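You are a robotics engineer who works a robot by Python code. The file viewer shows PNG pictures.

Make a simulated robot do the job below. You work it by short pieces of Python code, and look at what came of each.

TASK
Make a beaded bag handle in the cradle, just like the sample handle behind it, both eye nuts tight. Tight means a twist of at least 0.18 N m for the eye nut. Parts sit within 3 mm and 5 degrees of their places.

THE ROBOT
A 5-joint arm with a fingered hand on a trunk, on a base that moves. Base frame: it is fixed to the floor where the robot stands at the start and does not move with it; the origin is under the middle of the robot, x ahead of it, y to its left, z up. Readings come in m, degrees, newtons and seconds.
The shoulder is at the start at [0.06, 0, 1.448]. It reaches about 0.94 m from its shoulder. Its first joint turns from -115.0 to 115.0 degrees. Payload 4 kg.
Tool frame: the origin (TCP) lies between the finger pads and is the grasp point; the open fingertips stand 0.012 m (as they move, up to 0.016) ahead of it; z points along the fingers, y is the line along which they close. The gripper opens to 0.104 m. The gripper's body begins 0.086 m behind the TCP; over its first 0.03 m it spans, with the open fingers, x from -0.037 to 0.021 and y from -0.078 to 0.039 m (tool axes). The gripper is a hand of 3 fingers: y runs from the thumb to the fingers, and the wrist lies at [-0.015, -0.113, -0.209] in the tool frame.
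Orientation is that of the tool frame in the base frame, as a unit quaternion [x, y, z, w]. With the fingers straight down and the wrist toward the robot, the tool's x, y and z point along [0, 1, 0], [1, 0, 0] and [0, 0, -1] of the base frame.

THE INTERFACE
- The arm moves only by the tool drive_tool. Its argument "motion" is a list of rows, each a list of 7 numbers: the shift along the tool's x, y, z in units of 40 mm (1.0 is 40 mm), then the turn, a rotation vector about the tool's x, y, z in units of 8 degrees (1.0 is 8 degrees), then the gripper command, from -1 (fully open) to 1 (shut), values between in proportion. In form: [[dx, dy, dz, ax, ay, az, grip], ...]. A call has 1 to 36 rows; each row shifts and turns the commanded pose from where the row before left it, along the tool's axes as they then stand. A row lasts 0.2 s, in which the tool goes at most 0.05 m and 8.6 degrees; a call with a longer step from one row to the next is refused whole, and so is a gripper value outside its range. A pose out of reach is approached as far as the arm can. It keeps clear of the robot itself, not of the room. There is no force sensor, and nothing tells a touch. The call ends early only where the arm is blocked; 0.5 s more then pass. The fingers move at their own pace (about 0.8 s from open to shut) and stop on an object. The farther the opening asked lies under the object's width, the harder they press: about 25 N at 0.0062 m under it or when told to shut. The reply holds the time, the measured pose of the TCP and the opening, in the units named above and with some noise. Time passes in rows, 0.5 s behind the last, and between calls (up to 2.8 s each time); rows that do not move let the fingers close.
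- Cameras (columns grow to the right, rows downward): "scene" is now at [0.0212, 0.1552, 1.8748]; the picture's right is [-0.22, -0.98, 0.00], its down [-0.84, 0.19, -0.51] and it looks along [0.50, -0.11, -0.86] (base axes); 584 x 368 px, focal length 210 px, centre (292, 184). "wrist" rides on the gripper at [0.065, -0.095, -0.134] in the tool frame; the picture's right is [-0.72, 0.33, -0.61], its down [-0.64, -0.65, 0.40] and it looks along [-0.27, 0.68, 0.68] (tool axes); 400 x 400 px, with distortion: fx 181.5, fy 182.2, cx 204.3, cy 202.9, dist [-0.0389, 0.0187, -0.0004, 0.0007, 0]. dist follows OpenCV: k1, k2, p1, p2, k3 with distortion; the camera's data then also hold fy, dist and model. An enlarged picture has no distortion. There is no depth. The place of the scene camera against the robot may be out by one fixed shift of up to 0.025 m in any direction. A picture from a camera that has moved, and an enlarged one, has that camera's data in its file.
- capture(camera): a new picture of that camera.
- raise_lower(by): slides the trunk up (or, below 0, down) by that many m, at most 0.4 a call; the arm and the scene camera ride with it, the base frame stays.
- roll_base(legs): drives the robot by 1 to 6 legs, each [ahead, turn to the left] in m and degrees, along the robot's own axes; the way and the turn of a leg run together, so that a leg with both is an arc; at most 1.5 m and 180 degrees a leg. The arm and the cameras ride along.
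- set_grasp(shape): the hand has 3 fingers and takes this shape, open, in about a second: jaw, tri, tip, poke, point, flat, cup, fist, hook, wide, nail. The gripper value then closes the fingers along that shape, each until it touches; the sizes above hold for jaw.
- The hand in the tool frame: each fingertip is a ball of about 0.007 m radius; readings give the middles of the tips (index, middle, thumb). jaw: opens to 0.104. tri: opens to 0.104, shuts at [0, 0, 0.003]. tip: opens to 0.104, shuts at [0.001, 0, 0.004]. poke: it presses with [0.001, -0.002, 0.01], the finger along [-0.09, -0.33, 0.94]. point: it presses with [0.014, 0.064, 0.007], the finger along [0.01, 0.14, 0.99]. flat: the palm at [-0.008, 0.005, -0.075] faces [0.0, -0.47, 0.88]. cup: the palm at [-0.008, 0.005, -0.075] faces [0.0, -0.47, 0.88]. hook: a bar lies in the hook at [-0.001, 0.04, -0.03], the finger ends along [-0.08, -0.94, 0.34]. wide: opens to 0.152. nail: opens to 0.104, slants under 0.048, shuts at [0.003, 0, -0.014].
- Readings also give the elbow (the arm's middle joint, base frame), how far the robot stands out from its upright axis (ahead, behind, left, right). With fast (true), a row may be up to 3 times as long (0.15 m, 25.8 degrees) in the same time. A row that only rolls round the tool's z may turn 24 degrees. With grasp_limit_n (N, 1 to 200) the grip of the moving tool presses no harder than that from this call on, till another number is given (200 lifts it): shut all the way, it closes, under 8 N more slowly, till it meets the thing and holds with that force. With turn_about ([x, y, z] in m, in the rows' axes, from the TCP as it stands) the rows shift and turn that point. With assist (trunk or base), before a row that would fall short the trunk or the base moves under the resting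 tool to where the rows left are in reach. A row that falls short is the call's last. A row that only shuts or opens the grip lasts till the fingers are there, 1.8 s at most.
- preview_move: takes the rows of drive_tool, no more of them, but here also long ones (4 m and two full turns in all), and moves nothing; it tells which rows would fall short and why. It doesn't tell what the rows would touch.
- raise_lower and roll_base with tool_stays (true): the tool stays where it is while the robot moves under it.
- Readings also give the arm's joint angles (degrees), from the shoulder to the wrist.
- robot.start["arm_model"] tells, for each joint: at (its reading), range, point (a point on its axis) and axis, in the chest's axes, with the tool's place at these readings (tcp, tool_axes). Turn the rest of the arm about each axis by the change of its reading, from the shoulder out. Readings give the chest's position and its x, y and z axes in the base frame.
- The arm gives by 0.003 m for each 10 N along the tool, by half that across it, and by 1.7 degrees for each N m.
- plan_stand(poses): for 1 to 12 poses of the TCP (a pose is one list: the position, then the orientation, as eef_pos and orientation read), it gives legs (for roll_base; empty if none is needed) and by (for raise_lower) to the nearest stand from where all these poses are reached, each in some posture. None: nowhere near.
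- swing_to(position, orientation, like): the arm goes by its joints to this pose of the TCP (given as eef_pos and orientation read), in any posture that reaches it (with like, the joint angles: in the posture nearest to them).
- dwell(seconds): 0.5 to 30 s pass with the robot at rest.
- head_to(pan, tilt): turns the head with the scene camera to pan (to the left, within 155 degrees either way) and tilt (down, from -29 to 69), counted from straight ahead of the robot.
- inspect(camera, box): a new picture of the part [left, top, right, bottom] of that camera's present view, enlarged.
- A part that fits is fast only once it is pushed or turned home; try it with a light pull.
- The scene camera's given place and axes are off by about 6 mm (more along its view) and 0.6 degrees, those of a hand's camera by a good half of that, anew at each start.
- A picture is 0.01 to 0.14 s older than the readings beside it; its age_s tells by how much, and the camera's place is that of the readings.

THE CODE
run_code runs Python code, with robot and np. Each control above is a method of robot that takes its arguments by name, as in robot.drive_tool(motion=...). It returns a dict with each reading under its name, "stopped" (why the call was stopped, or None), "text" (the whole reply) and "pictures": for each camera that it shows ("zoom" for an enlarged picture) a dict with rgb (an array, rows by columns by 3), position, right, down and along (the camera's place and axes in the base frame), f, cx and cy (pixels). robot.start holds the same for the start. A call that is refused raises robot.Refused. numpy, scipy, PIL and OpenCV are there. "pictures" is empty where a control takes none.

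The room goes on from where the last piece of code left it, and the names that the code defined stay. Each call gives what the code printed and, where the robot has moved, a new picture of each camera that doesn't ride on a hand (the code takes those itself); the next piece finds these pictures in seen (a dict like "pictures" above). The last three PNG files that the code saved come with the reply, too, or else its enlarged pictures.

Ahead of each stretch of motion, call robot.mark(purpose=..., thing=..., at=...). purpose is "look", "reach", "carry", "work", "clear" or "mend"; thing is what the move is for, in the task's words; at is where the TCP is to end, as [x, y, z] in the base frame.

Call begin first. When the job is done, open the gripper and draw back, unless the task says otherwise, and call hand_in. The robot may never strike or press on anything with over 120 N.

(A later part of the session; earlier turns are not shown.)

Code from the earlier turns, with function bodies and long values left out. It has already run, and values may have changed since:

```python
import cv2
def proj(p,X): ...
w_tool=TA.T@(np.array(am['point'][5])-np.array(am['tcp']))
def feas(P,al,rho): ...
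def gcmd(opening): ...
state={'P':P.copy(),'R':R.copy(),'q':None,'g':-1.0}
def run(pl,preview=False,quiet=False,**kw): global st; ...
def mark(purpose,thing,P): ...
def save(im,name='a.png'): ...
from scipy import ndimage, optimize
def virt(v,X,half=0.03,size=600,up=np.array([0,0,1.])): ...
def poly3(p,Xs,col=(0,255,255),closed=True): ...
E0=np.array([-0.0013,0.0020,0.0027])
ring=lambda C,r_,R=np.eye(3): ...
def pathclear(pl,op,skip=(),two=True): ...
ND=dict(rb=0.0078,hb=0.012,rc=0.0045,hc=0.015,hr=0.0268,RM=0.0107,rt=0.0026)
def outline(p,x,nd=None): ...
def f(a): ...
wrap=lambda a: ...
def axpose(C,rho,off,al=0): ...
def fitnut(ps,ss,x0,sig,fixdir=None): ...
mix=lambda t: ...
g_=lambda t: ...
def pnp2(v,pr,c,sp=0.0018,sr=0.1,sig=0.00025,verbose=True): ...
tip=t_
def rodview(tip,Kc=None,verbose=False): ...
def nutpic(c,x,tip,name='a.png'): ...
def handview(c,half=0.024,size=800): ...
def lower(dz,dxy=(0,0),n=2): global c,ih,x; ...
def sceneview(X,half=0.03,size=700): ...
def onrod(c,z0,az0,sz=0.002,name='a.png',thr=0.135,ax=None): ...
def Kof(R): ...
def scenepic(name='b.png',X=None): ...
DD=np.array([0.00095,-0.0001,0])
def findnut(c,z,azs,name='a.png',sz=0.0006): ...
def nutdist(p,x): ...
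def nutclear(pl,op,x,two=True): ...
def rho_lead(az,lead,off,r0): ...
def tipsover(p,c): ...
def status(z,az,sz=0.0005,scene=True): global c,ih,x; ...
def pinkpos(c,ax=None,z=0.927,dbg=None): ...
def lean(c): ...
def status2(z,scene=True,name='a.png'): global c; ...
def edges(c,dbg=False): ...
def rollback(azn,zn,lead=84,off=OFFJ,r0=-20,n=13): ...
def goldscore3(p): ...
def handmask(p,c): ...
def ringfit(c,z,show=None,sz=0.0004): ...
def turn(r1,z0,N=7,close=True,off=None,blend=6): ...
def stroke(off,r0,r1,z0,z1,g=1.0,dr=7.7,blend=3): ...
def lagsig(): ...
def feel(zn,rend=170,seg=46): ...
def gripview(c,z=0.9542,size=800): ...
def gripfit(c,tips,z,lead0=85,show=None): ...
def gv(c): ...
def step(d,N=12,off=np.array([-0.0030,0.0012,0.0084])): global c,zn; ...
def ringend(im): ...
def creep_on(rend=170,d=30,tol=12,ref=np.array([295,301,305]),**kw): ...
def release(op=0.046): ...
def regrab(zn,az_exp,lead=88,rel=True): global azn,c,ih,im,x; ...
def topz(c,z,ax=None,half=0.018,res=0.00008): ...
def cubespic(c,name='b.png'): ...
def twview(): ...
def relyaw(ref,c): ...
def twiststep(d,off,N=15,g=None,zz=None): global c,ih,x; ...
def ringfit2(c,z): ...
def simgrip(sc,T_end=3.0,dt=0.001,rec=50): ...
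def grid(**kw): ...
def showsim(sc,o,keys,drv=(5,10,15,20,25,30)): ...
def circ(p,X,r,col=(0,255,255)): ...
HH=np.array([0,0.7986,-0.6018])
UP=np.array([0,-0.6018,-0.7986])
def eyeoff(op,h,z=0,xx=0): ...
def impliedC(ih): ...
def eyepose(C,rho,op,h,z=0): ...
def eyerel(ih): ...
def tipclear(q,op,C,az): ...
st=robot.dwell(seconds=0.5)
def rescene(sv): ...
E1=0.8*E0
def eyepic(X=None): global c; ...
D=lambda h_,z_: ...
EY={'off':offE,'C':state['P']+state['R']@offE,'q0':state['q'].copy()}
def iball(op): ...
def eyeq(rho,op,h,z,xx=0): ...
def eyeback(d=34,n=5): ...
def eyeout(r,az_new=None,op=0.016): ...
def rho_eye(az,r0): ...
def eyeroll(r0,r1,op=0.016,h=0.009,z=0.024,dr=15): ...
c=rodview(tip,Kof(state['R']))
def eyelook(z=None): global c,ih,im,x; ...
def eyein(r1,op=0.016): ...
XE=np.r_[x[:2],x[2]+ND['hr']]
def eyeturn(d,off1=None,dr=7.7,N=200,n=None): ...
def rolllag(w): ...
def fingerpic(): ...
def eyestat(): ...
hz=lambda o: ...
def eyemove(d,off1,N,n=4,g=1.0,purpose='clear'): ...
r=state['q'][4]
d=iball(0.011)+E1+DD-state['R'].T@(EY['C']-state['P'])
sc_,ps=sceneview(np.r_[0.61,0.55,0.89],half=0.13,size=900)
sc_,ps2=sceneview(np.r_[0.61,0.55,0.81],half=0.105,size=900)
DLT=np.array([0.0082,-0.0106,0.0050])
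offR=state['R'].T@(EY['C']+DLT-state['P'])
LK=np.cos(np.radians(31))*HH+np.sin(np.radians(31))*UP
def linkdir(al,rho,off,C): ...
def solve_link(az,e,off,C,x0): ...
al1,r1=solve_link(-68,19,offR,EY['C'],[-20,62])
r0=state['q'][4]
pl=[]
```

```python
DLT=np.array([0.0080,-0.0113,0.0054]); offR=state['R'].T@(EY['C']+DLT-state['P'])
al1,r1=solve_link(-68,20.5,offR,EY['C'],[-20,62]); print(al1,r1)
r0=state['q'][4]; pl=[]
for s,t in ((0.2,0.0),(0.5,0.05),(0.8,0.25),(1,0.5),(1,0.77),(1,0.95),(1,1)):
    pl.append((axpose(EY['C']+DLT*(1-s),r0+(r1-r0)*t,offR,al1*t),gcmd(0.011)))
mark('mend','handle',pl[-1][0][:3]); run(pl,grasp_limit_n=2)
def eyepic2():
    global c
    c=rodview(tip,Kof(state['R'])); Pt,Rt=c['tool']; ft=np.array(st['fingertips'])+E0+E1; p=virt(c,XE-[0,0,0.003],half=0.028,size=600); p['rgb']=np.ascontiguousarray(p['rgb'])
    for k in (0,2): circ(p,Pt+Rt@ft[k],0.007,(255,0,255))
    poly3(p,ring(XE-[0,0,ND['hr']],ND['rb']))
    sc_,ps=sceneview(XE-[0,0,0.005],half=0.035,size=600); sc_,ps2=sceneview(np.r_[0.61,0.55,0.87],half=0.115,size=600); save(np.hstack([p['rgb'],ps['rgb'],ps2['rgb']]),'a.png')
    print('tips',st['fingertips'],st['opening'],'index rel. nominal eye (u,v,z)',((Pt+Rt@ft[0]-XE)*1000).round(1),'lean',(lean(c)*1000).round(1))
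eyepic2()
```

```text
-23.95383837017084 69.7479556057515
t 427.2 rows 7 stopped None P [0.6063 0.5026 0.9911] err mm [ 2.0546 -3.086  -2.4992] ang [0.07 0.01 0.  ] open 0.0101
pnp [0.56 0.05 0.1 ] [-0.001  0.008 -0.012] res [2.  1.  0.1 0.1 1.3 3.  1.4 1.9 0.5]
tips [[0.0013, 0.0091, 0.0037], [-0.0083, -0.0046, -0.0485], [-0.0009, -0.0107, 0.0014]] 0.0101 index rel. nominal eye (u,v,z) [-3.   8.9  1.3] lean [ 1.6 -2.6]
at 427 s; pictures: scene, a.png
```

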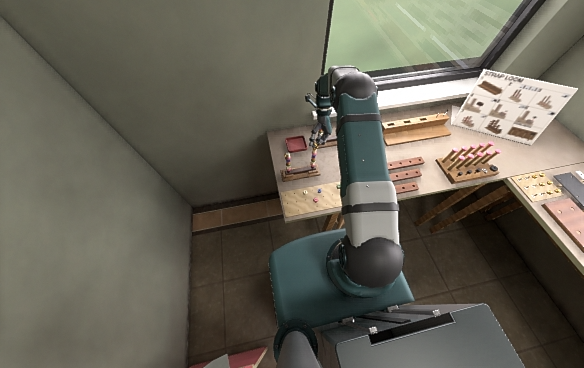

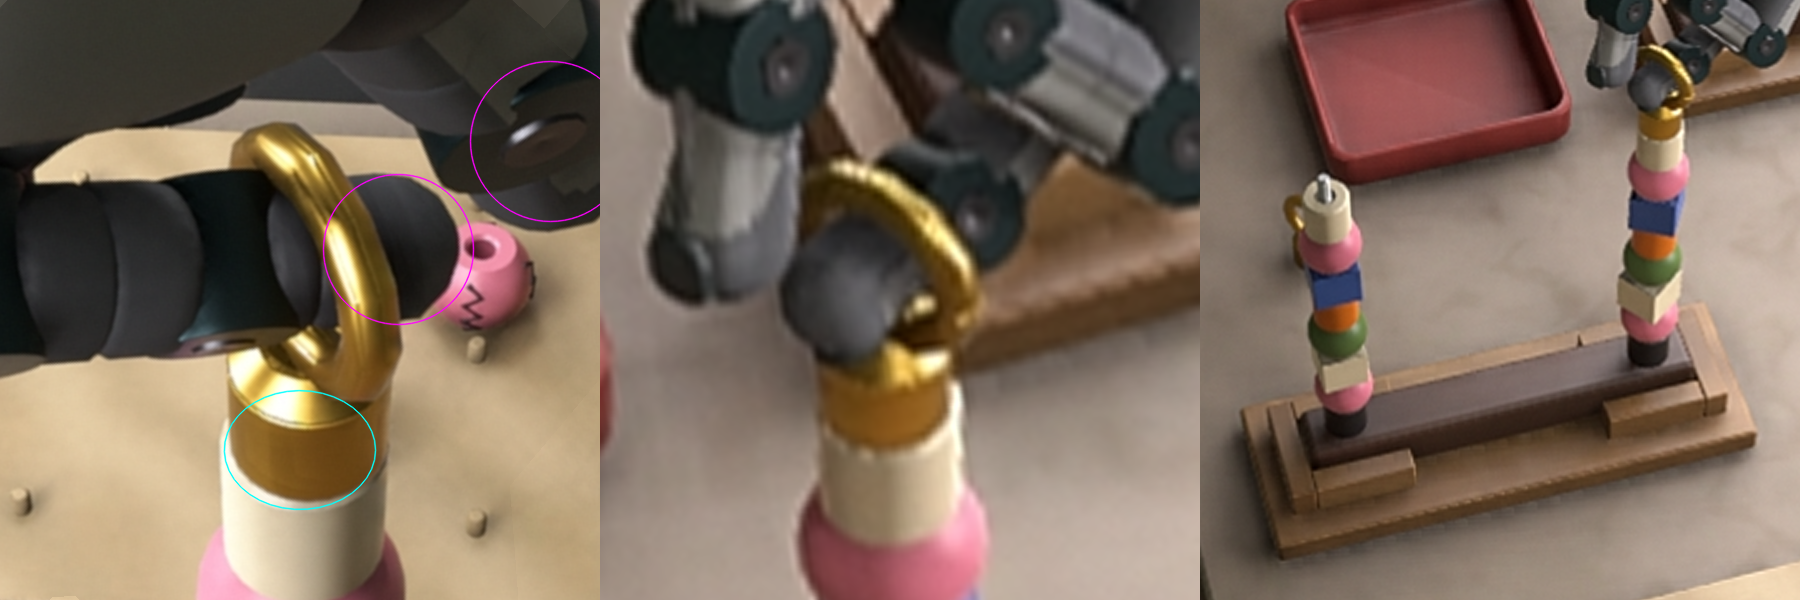

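```python
hd=np.array([np.cos(np.radians(-68)),np.sin(np.radians(-68)),0]); xd=np.array([-hd[1],hd[0],0]); qS=state['q'].copy()
Dq=lambda x_,h_,z_:np.r_[(xd*x_+hd*h_+np.array([0,0,z_]))/1000,0,0]
pl=[(qS+Dq(*a),state['g']) for a in ((-0.5,1.5,-0.2),(-0.6,3.5,0.4),(-0.6,6,1.1),(-0.6,8,1.7))]
mark('clear','right eye nut',pl[-1][0][:3]); run(pl,grasp_limit_n=2); eyepic2()
```

```text
t 428.3 rows 4 stopped None P [0.6089 0.4952 0.9927] err mm [ 2.165  -2.8622 -2.5992] ang [0.16 0.24 0.05] open 0.0124
pnp [ 0.39 -0.59 -0.11] [-0.047 -0.009 -0.028] res [3.3 0.1 1.1 0.  0.2 1.4 1.4 3.  1.5 1.2]
tips [[0.0009, 0.0099, 0.0031], [-0.0083, -0.0046, -0.0485], [-0.0009, -0.0107, 0.0014]] 0.0124 index rel. nominal eye (u,v,z) [-0.9 -0.4  2.7] lean [ 2.1 -9.8]
at 428 s; pictures: scene, a.png
```

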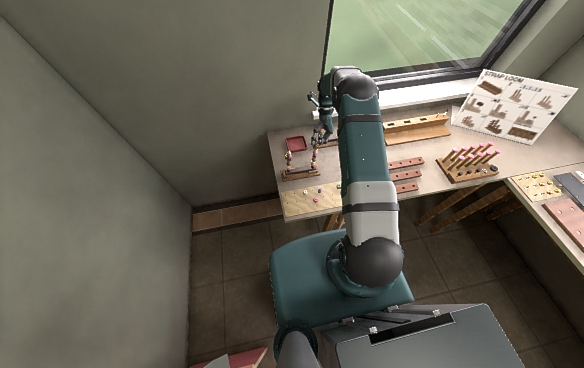

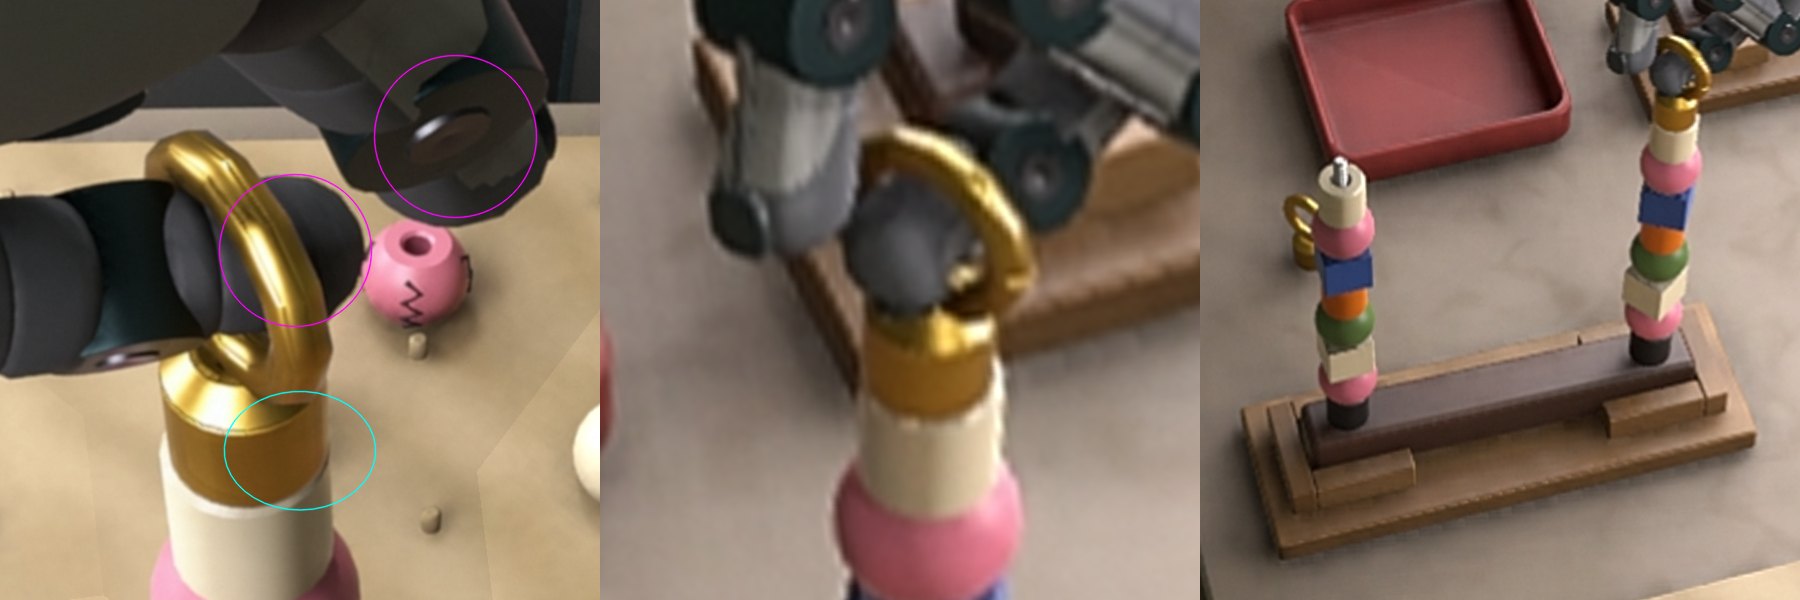

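```python
q=state['q'].copy(); pl=[(q+Dq(*a),state['g']) for a in ((-0.2,-0.5,-1.4),(-0.4,-1.0,-2.7),(-0.5,-1.2,-3.6))]
mark('clear','right eye nut',pl[-1][0][:3]); run(pl,grasp_limit_n=2); eyepic2()
```

```text
t 429.4 rows 3 stopped None P [0.6071 0.4966 0.9905] err mm [ 1.2487 -2.4189 -1.1992] ang [-0.05  0.05 -0.3 ] open 0.0091
pnp [ 0.44 -0.22 -0.01] [-0.026  0.014 -0.036] res [3.5 0.1 1.1 0.  0.2 1.5 1.4 2.4 1.5 1.7 0.6]
tips [[0.001, 0.0083, 0.0028], [-0.0083, -0.0046, -0.0485], [-0.0009, -0.0107, 0.0014]] 0.0091 index rel. nominal eye (u,v,z) [-1.7  2.1  0.9] lean [ 3.  -6.9]
at 429 s; pictures: scene, a.png
```

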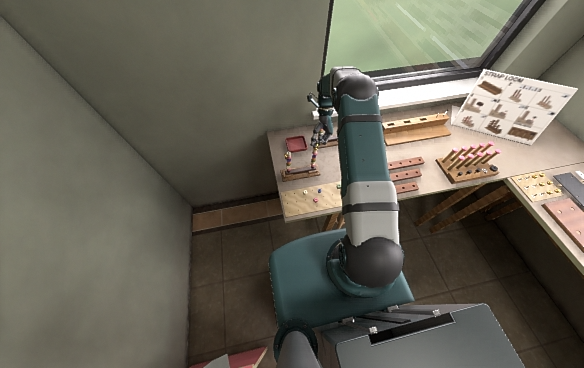

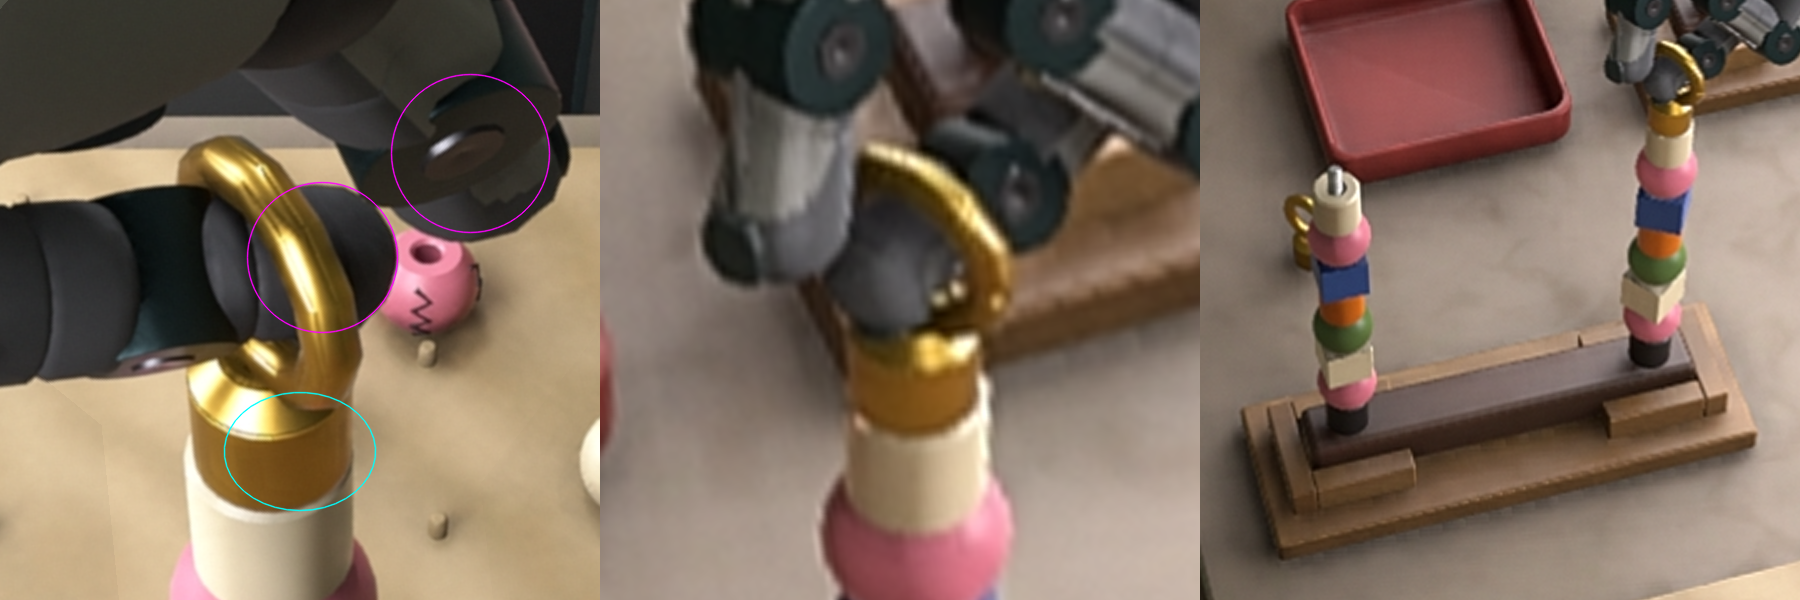

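```python
q=state['q']+Dq(-0.3,0,1.6)
mark('clear','right eye nut',q[:3]); run([(q,state['g'])]*4,grasp_limit_n=2); eyepic2()
p=virt(c,XE+[0.001,-0.004,0],half=0.016,size=900); save(np.clip(255*(p['rgb']/255.)**0.6,0,255).astype(np.uint8),'b.png')
```

```text
t 430.3 rows 4 stopped None P [0.6078 0.4948 0.992 ] err mm [ 2.3037 -4.0519 -1.2992] ang [ 0.09  0.11 -0.05] open 0.0113
pnp [ 0.42 -0.75  0.1 ] [-0.057  0.044 -0.034] res [2.4 0.1 1.1 0.1 0.2 1.3 1.2 2.6 1.4 1.5 2.2]
tips [[0.0004, 0.0105, 0.0029], [-0.0083, -0.0046, -0.0485], [-0.0009, -0.0107, 0.0014]] 0.0113 index rel. nominal eye (u,v,z) [-2.6 -0.8  1.4] lean [ 2.8 -8.5]
at 430 s; pictures: scene, a.png, b.png
```

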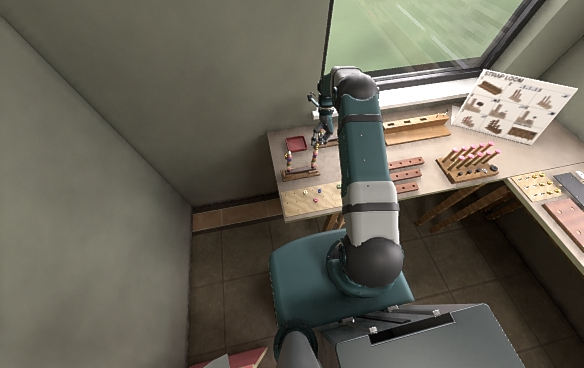

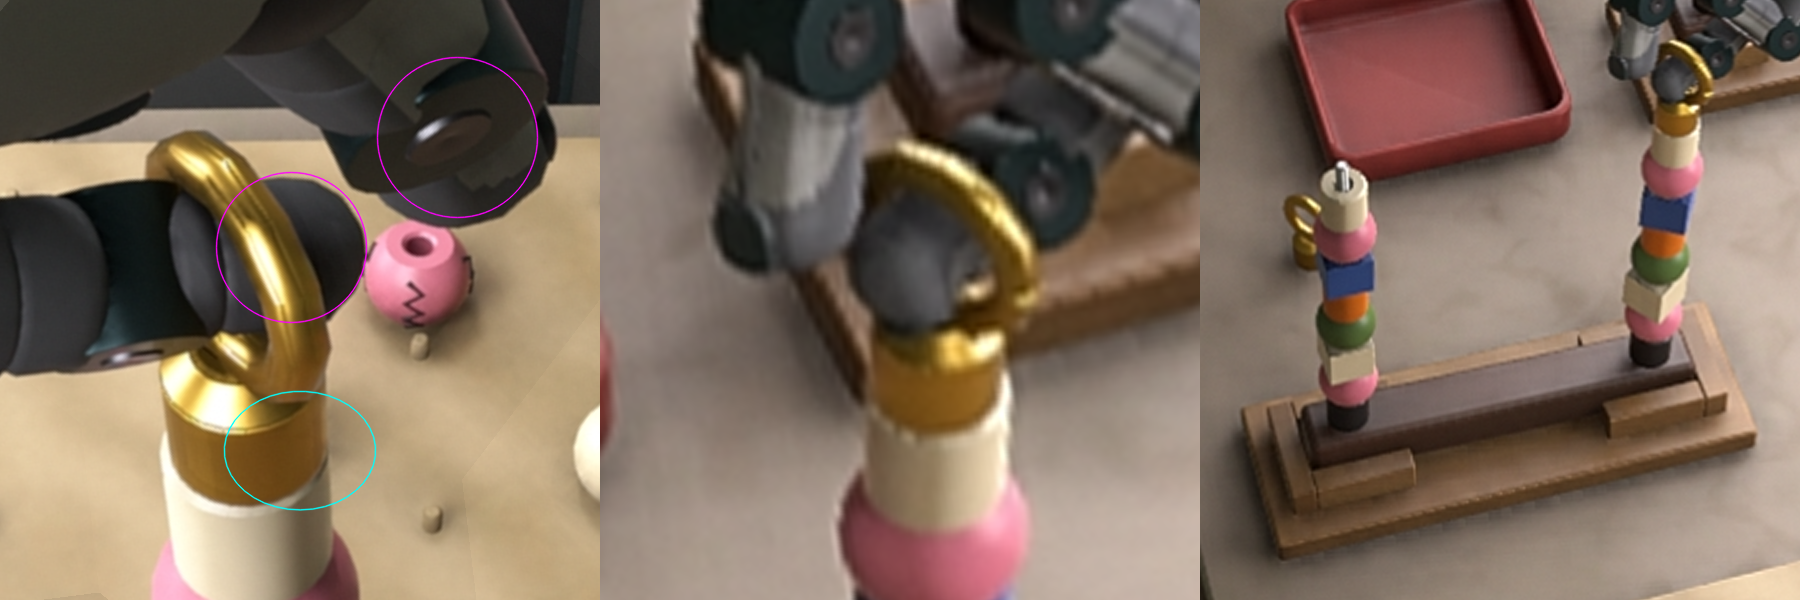

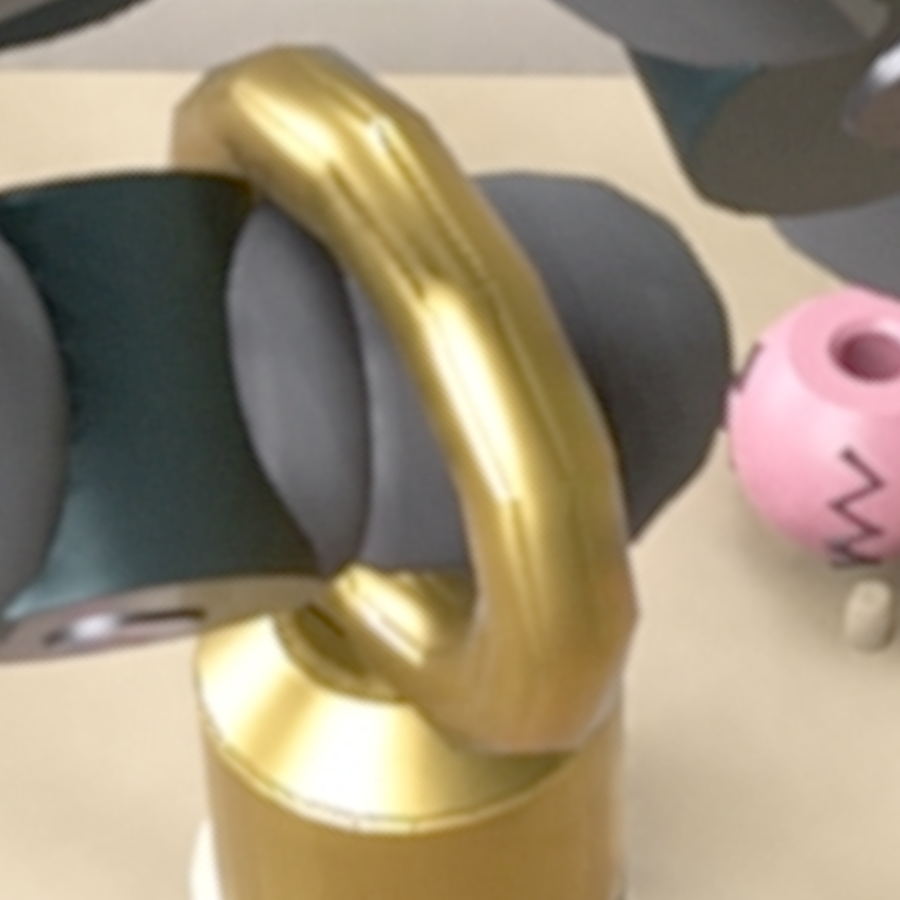

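```python
LK=np.cos(np.radians(27))*HH+np.sin(np.radians(27))*UP
offP=np.array(st['fingertips'][0])+E1+DD+0.0068*LK; CP=state['P']+state['R']@offP; print('pivot - C',(CP-EY['C'])*1000,'link now',linkdir(state['q'][3],state['q'][4],offP,CP))
print('cam',c['base']['position'])
for e_ in (10,6,3,0):
    a_=solve_link(-68,e_,offP,CP,[-45,80]); q=axpose(CP,a_[1],offP,a_[0]); R_=feas(q[:3],*a_)
    print(e_,a_.round(1),'wrist',(q[:3]+R_@w_tool).round(3),'cam',(q[:3]+R_@np.array([0.065,-0.095,-0.134])).round(3),'y',R_[:,1].round(2),run([(q,state['g'])],preview=True)[:60].replace('\n',' '),pathclear([(q,state['g'])],0.011))
```

```text
pivot - C [-0.7506 -5.2994  3.0789] link now (np.float64(-70.40542615796424), np.float64(16.83786431279292))
cam [0.7427 0.4874 1.1191]
10 [-38.   70.4] wrist [0.743 0.437 1.18 ] cam [0.759 0.491 1.084] y [-0.28 -0.72 -0.64] every row is in reach fingertips at the last pose, as now be [(2.3, 'rodR', 'f'), (13.3, 'stackR', 'f'), (87.8, 'sample0.40', 'h'), (98.0, 'stackL', 't'), (99.6, 'rodL', 't')]
6 [-47.5  72.1] wrist [0.772 0.432 1.154] cam [0.774 0.486 1.057] y [-0.4  -0.7  -0.59] would fall short: row 1 (row 1: joint 4 at its end (1 is at  [(1.9, 'rodR', 'f'), (12.1, 'stackR', 'f'), (63.9, 'sample0.40', 'cam'), (98.0, 'stackL', 't'), (99.7, 'rodL', 't')]
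3 [-54.2  72.8] wrist [0.79  0.429 1.133] cam [0.781 0.484 1.036] y [-0.47 -0.69 -0.54] would fall short: row 1 (row 1: joint 4 at its end (1 is at  [(1.6, 'rodR', 'f'), (11.4, 'stackR', 'f'), (48.5, 'sample0.40', 'h'), (97.9, 'stackL', 't'), (99.8, 'rodL', 't')]
0 [-60.3  73.1] wrist [0.805 0.427 1.112] cam [0.786 0.483 1.018] y [-0.53 -0.69 -0.5 ] would fall short: row 1 (row 1: joint 4 at its end (1 is at  [(1.2, 'rodR', 'f'), (10.7, 'stackR', 'f'), (33.5, 'sample0.40', 'h'), (97.9, 'stackL', 't'), (99.9, 'rodL', 't')]
at 430 s; pictures: scene
```

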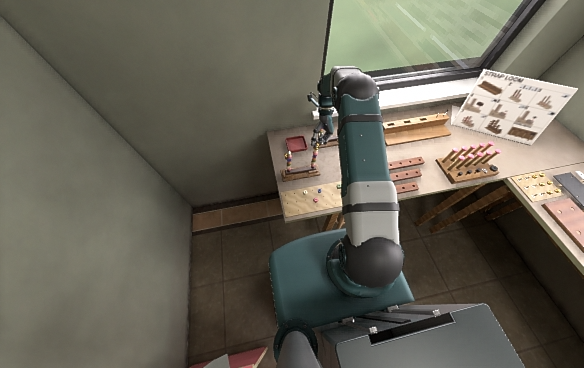

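```python
a_=solve_link(-68.5,8.6,offP,CP,[-41,71]); print(a_)
al0,r0=state['q'][3:]; pl=[(axpose(CP-[0,0,0.0006*t],r0+(a_[1]-r0)*t,offP,al0+(a_[0]-al0)*t),state['g']) for t in (0.15,0.38,0.62,0.85,1,1)]
tx=run(pl,preview=True); print(tx[:200])
if tx.startswith('every'):
    mark('clear','right eye nut',pl[-1][0][:3]); run(pl,grasp_limit_n=2); eyepic2()
    p=virt(c,XE+[0.001,-0.004,0],half=0.018,size=900); save(np.clip(255*(p['rgb']/255.)**0.6,0,255).astype(np.uint8),'b.png')
```

```text
[-42.3892  71.9848]
every row is in reach
fingertips at the last pose, as now bent (base frame): [[0.771, 0.122, 0.983], [0.781, 0.085, 1.022], [0.782, 0.13, 0.997]]
t 432.1 rows 6 stopped None P [0.61   0.4955 0.9899] err mm [ 1.1346 -3.0018 -2.3028] ang [ 0.12 -1.07 -0.07] open 0.0113
pnp [-0.35  0.21  0.08] [0.045 0.031 0.087] res [3.3 0.1 1.1 0.1 0.1 1.3 1.8 1.4 2.6 0.4]
tips [[0.0004, 0.0086, 0.0036], [-0.0083, -0.0046, -0.0485], [-0.0009, -0.0107, 0.0014]] 0.0113 index rel. nominal eye (u,v,z) [-3.5  2.3  2.1] lean [ 1.9 -5.6]
at 432 s; pictures: scene, a.png, b.png
```

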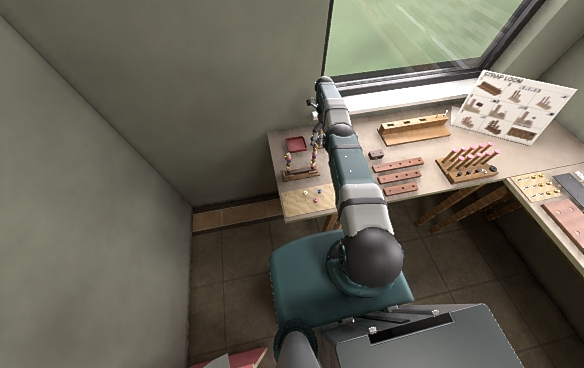

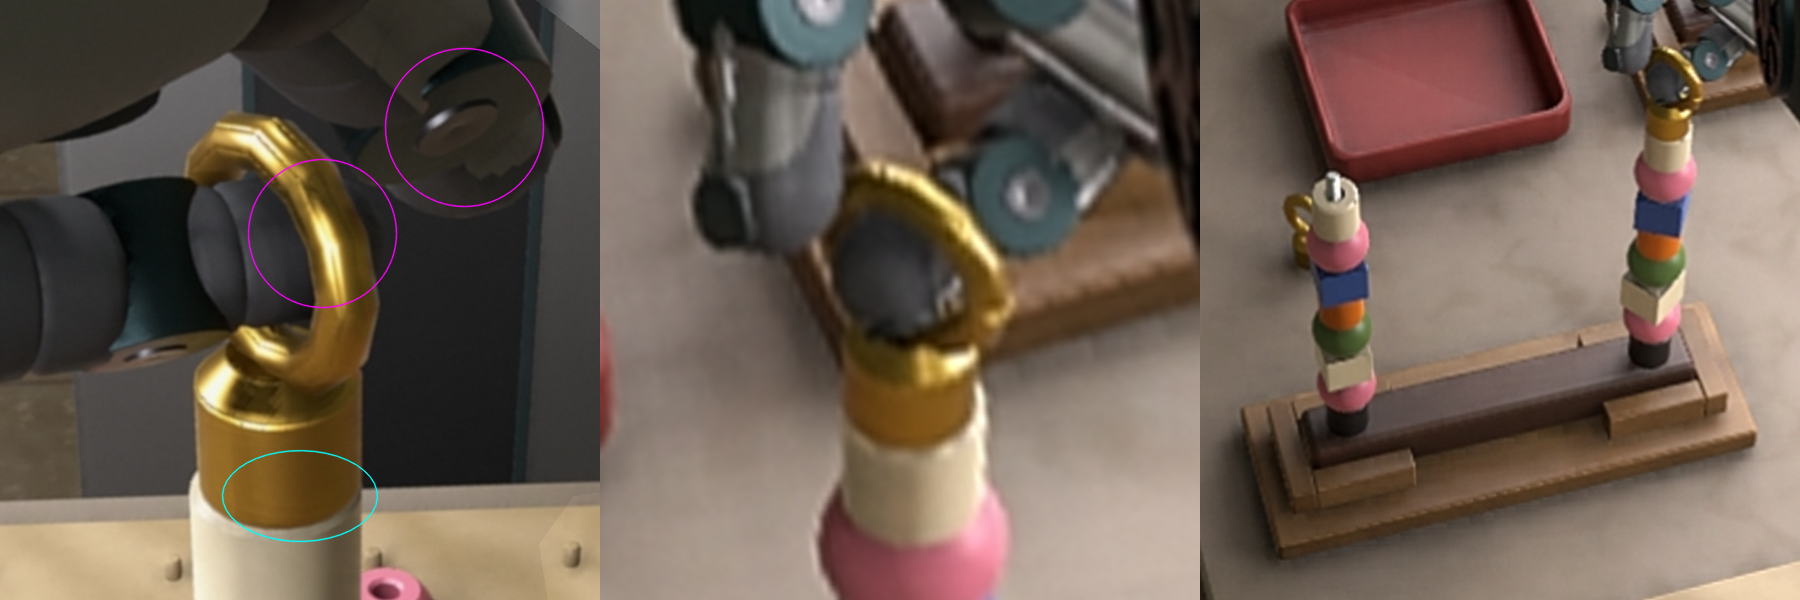

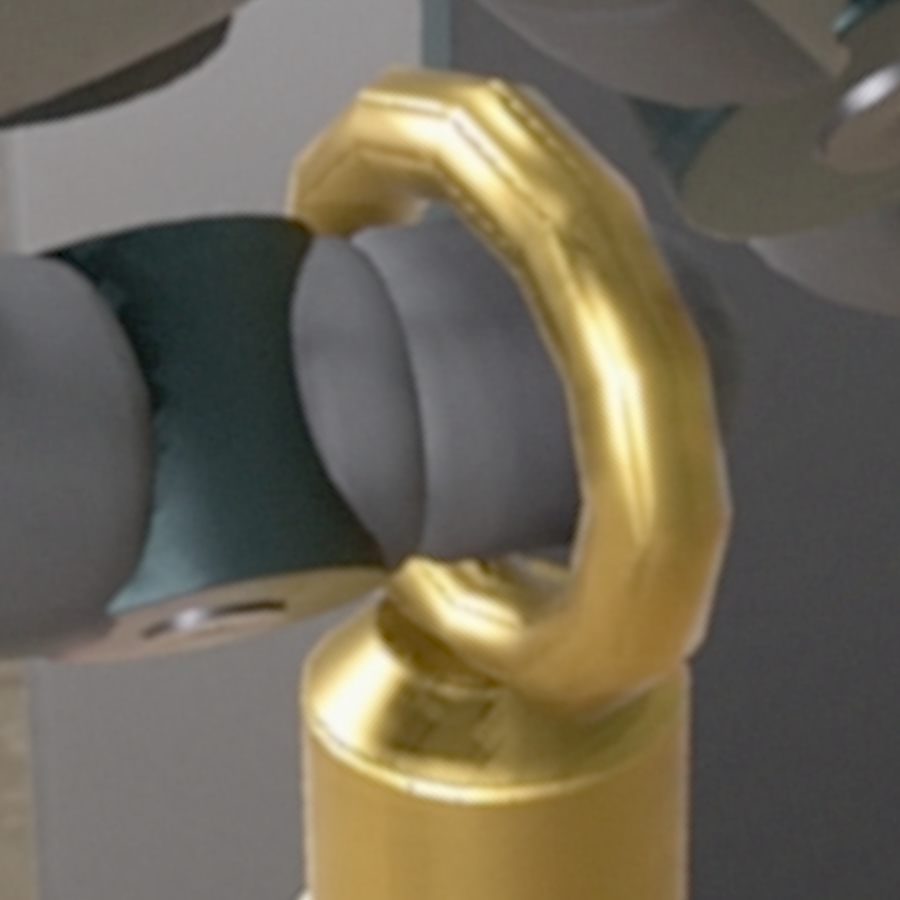

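```python
q=state['q'].copy(); pl=[(q+Dq(*a),state['g']) for a in ((0.2,0,0.7),(0.3,0.5,1.2),(0.3,2,1.3),(0.3,3.5,1.4),(0.3,5,1.5),(0.3,5,1.5))]
mark('clear','right eye nut',pl[-1][0][:3]); run(pl,grasp_limit_n=2); eyepic2()
p=virt(c,XE+[0.001,-0.004,0],half=0.018,size=900); save(np.clip(255*(p['rgb']/255.)**0.6,0,255).astype(np.uint8),'b.png')
```

```text
t 433.8 rows 6 stopped None P [0.6102 0.4905 0.9922] err mm [-0.8084 -3.4388 -1.5028] ang [-0.13 -1.    0.12] open 0.0112
pnp [0.15 0.1  0.23] [-0.008  0.078  0.01 ] res [2.5 0.3 1.  0.1 0.7 0.9 0.9 1.6 1.  2.5 0.6]
tips [[0.001, 0.0116, 0.0034], [-0.0083, -0.0046, -0.0485], [-0.0009, -0.0107, 0.0014]] 0.0112 index rel. nominal eye (u,v,z) [-2.  -4.4  2. ] lean [  1.6 -10.9]
at 434 s; pictures: scene, a.png, b.png
```

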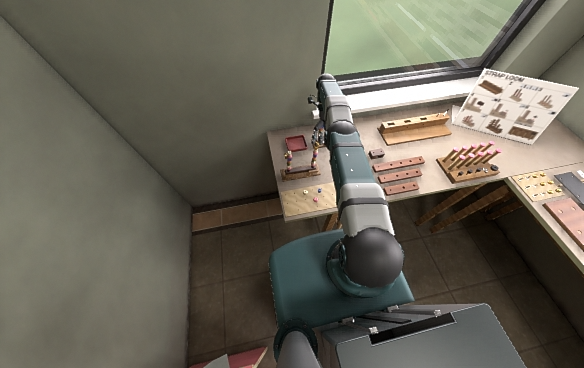

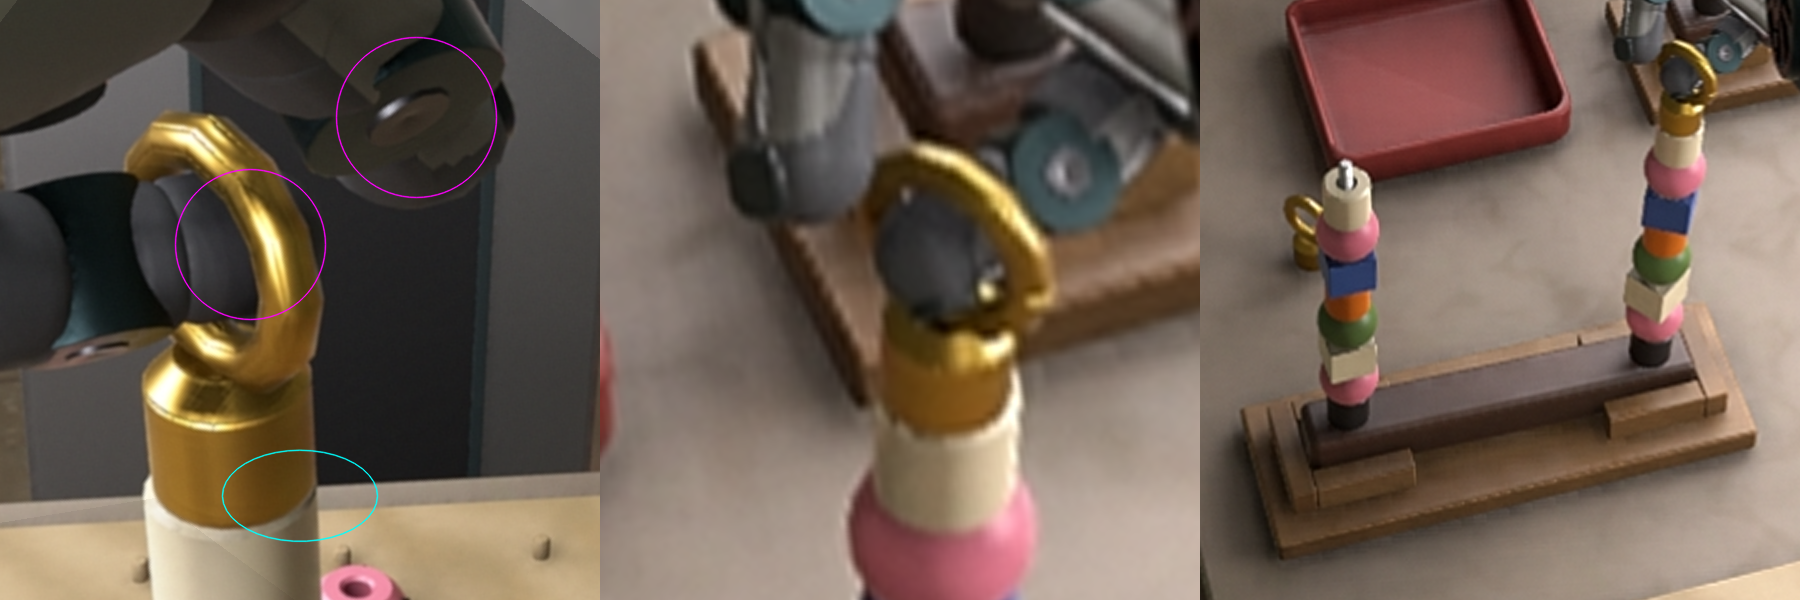

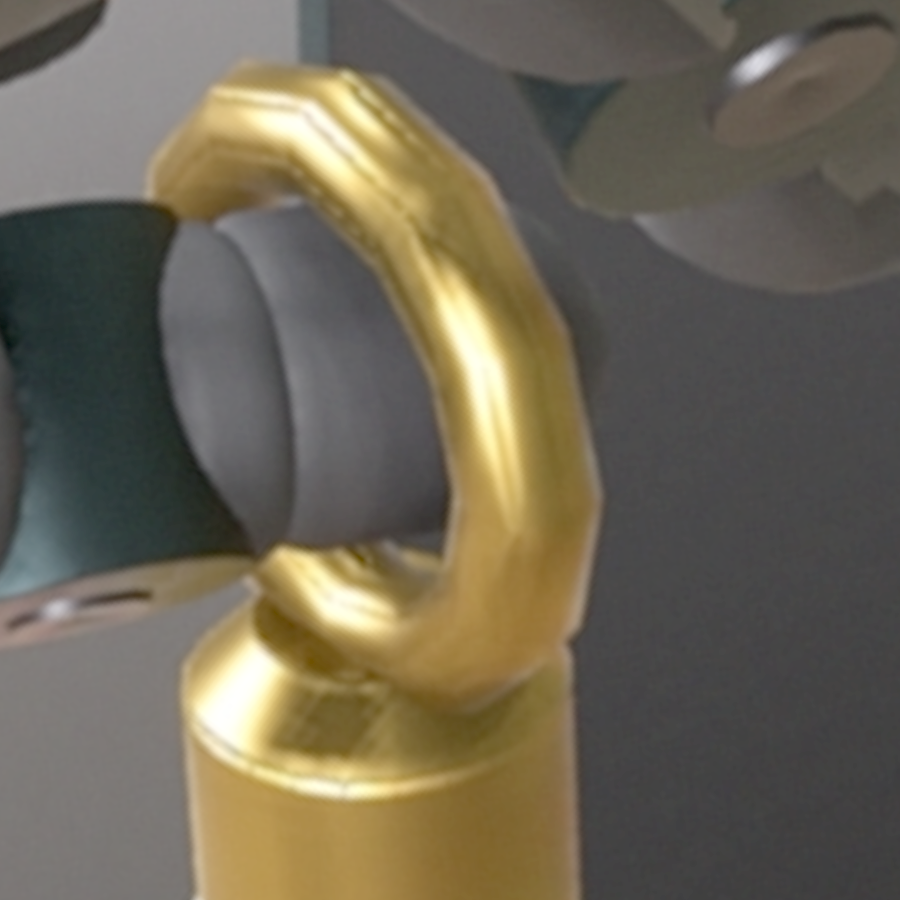

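```python
x0=np.r_[XE[:2]+[0.001,-0.007],0.9532,0,0,np.radians(38)]; p=virt(c,x0[:3]+[0,0,0.018],half=0.026,size=400); s=goldscore3(p)
f_=p['rgb'].astype(float); grey=(np.abs(f_[...,0]-f_[...,2])<14)&(f_.sum(2)<330); s2=s.copy()
Xf=c['tool'][0]+c['tool'][1]@(np.array(st['fingertips'][0])+E0+E1); m=np.zeros(s.shape,np.uint8)
for t_ in np.linspace(0,0.025,8):
    X=Xf+c['tool'][1]@LK*t_; px=proj(p,X)[0]; cv2.circle(m,(int(px[0]),int(px[1])),int(0.0085*p['f']/np.linalg.norm(X-p['position'])),1,-1)
s2[m>0]=np.maximum(s2[m>0],0)
xs,q_=fitnut([p],[s2],x0,(.003,.003,.0005,.05,.05,.2)); print((xs[:3]-[XE[0],XE[1],0.9529])*1000,np.degrees(xs[3:]),q_,c['base']['position'])
p2=virt(c,x0[:3]+[0,0,0.018],half=0.026,size=800); save(outline(p2,xs),'a.png'); print(linkdir(state['q'][3],state['q'][4],offP,CP))
```

```text
[-1.8188 -6.5674  0.6825] [ 1.9466 -1.9353 34.0507] 0.6693509872232601 [0.7785 0.4744 1.0747]
(np.float64(-68.50000000000004), np.float64(8.600000000000767))
at 434 s; pictures: a.png
```

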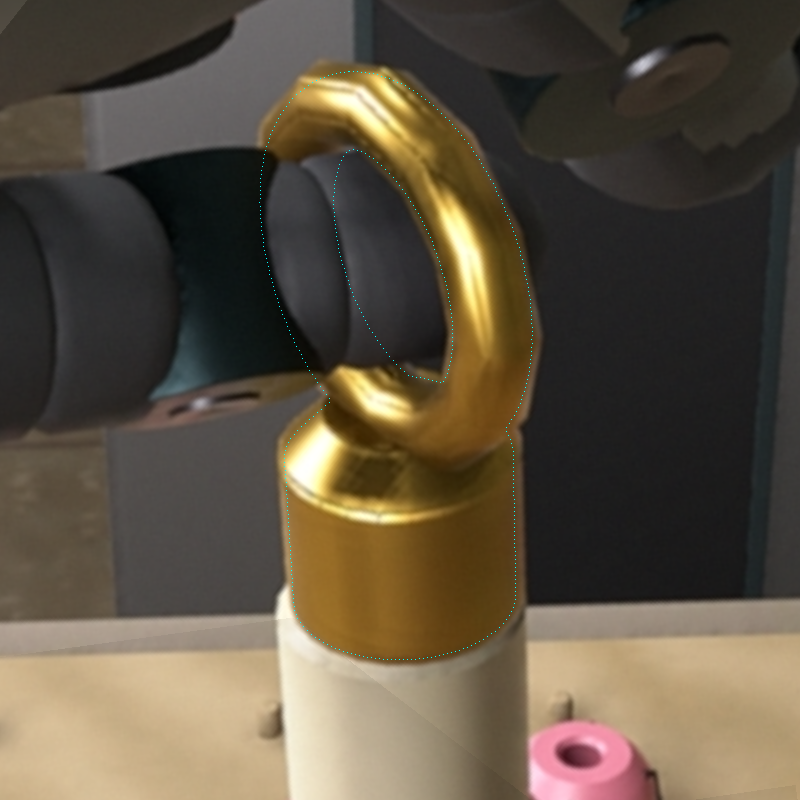

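```python
offP=np.array(st['fingertips'][0])+E1+DD+0.0045*LK; CP=state['P']+state['R']@offP
a_=solve_link(-59,4.0,offP,CP,[-38,60]); print(a_)
hd=np.array([np.cos(np.radians(-56)),np.sin(np.radians(-56)),0]); xd=np.array([-hd[1],hd[0],0])
al0,r0=state['q'][3:]; pl=[]
for i in range(1,12):
    t=min(1,i/4); s=np.clip((i-2)/8,0,1)
    pl.append((axpose(CP+np.array([0.0042*min(1,i/5),0.0005*t,0.0022*s]),r0+(a_[1]-r0)*t,offP,al0+(a_[0]-al0)*t),state['g']))
tx=run(pl,preview=True); print(tx[:60])
if tx.startswith('every'):
    mark('clear','right eye nut',pl[-1][0][:3]); run(pl,grasp_limit_n=2); eyepic2()
    p=virt(c,XE+[0.001,-0.004,0],half=0.018,size=900); save(np.clip(255*(p['rgb']/255.)**0.6,0,255).astype(np.uint8),'b.png')
```

```text
[-37.4582  57.5673]
every row is in reach
fingertips at the last pose, as now be
t 436.1 rows 11 stopped None P [0.6116 0.489  0.9955] err mm [-0.5301 -4.5381 -2.1634] ang [-0.09 -0.83 -0.12] open 0.0121
pnp [ 0.26  0.12 -0.22] [ 0.006 -0.008 -0.007] res [1.9 0.1 1.  0.1 0.5 1.  1.  1.2 0.4]
tips [[0.0012, 0.0102, 0.0029], [-0.0083, -0.0046, -0.0485], [-0.0009, -0.0107, 0.0014]] 0.0121 index rel. nominal eye (u,v,z) [ 2.5 -3.8  4.9] lean [  4.4 -10.4]
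at 436 s; pictures: scene, a.png, b.png
```

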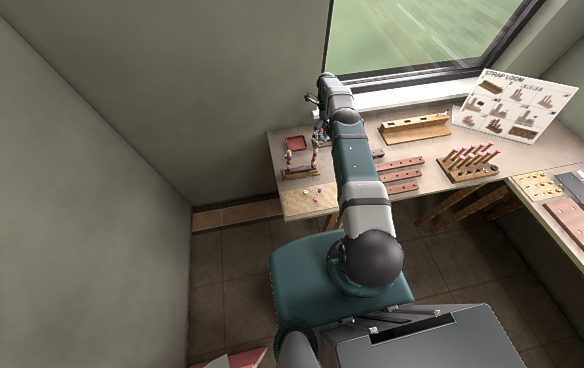

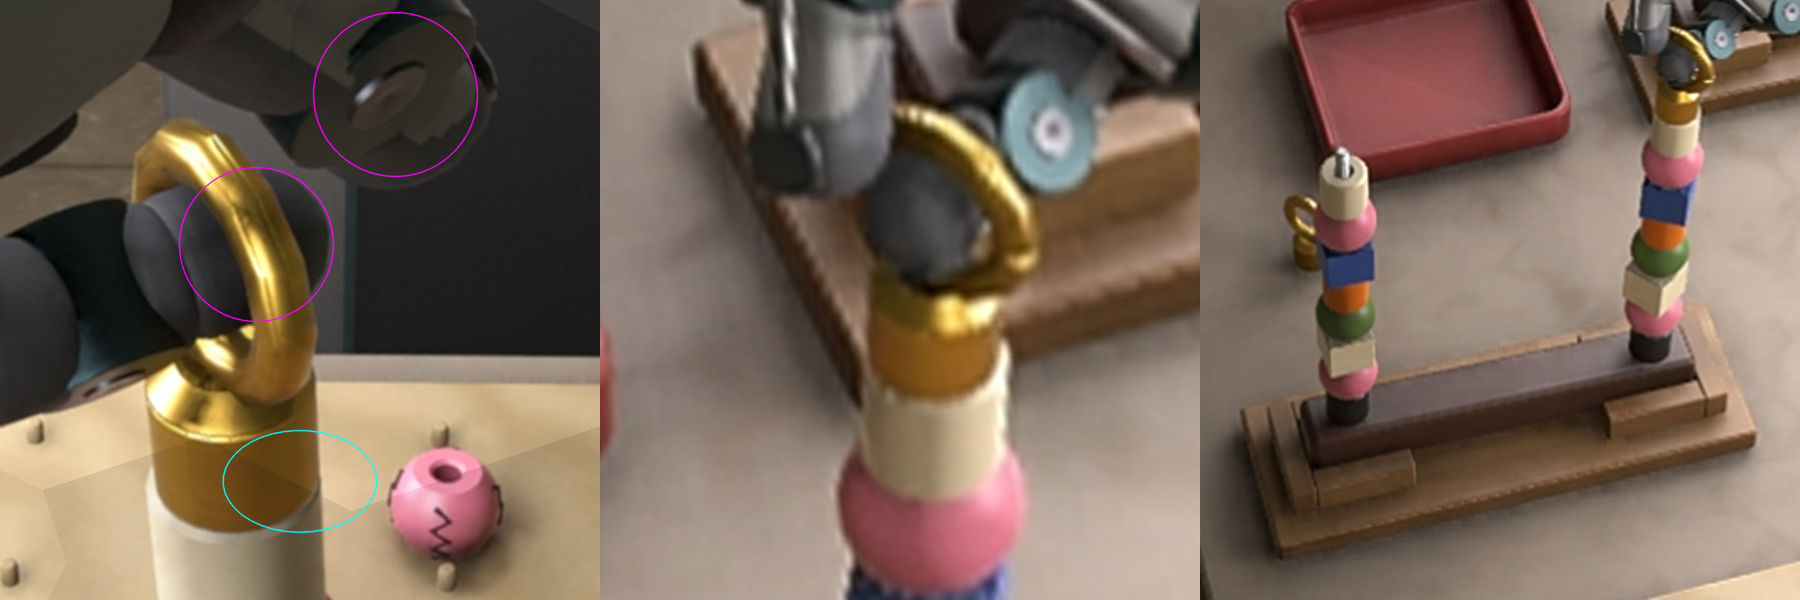

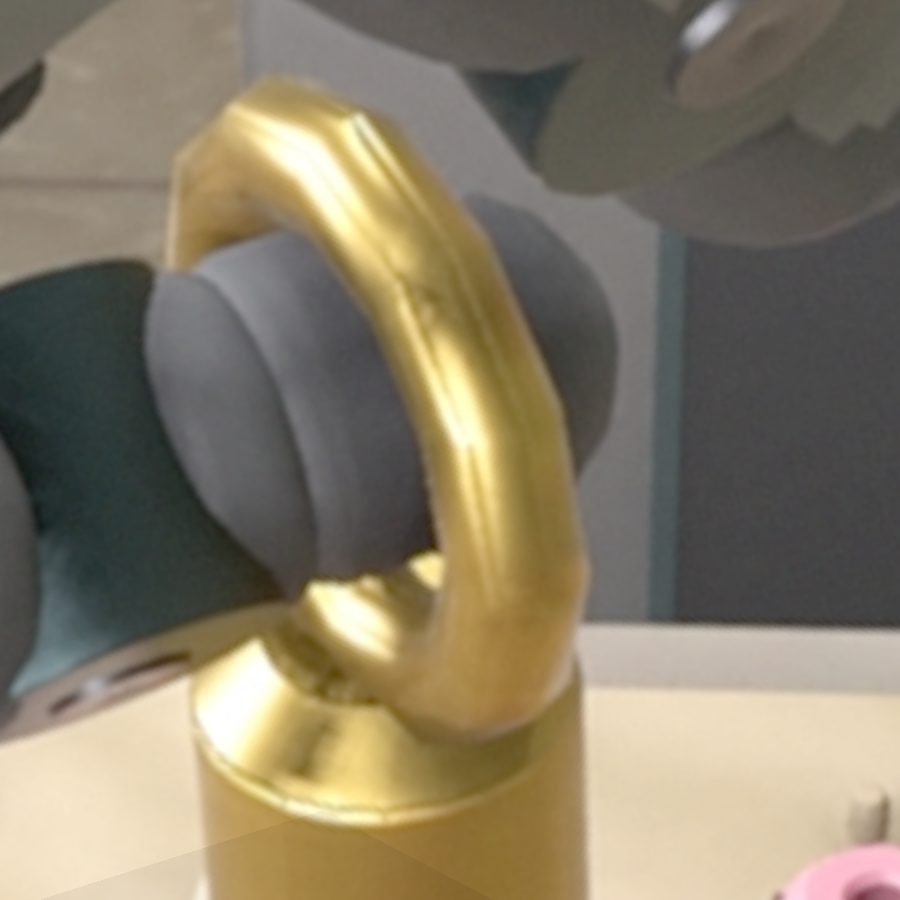

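```python
q=state['q'].copy(); pl=[(q+np.r_[0.0038*min(1,i/3),0.002*min(1,i/3),-0.0036*i/11,0,0],state['g']) for i in range(1,12)]
mark('clear','right eye nut',pl[-1][0][:3]); run(pl,grasp_limit_n=2); eyepic2()
p=virt(c,XE+[0.003,-0.003,0],half=0.018,size=900); save(np.clip(255*(p['rgb']/255.)**0.6,0,255).astype(np.uint8),'b.png')
```

```text
t 438.7 rows 11 stopped None P [0.6177 0.4933 0.9923] err mm [ 1.7285 -2.2319 -1.7634] ang [ 0.08 -0.88  0.04] open 0.0114
pnp [ 0.49 -0.25  0.09] [-0.025  0.026  0.006] res [3.4 0.  1.1 0.1 0.2 1.3 1.1 1.3 2.1 0.3]
tips [[0.0019, 0.0101, 0.0027], [-0.0083, -0.0046, -0.0485], [-0.0009, -0.0107, 0.0014]] 0.0114 index rel. nominal eye (u,v,z) [ 7.8 -1.3  1.6] lean [12.2 -7.6]
at 439 s; pictures: scene, a.png, b.png
```

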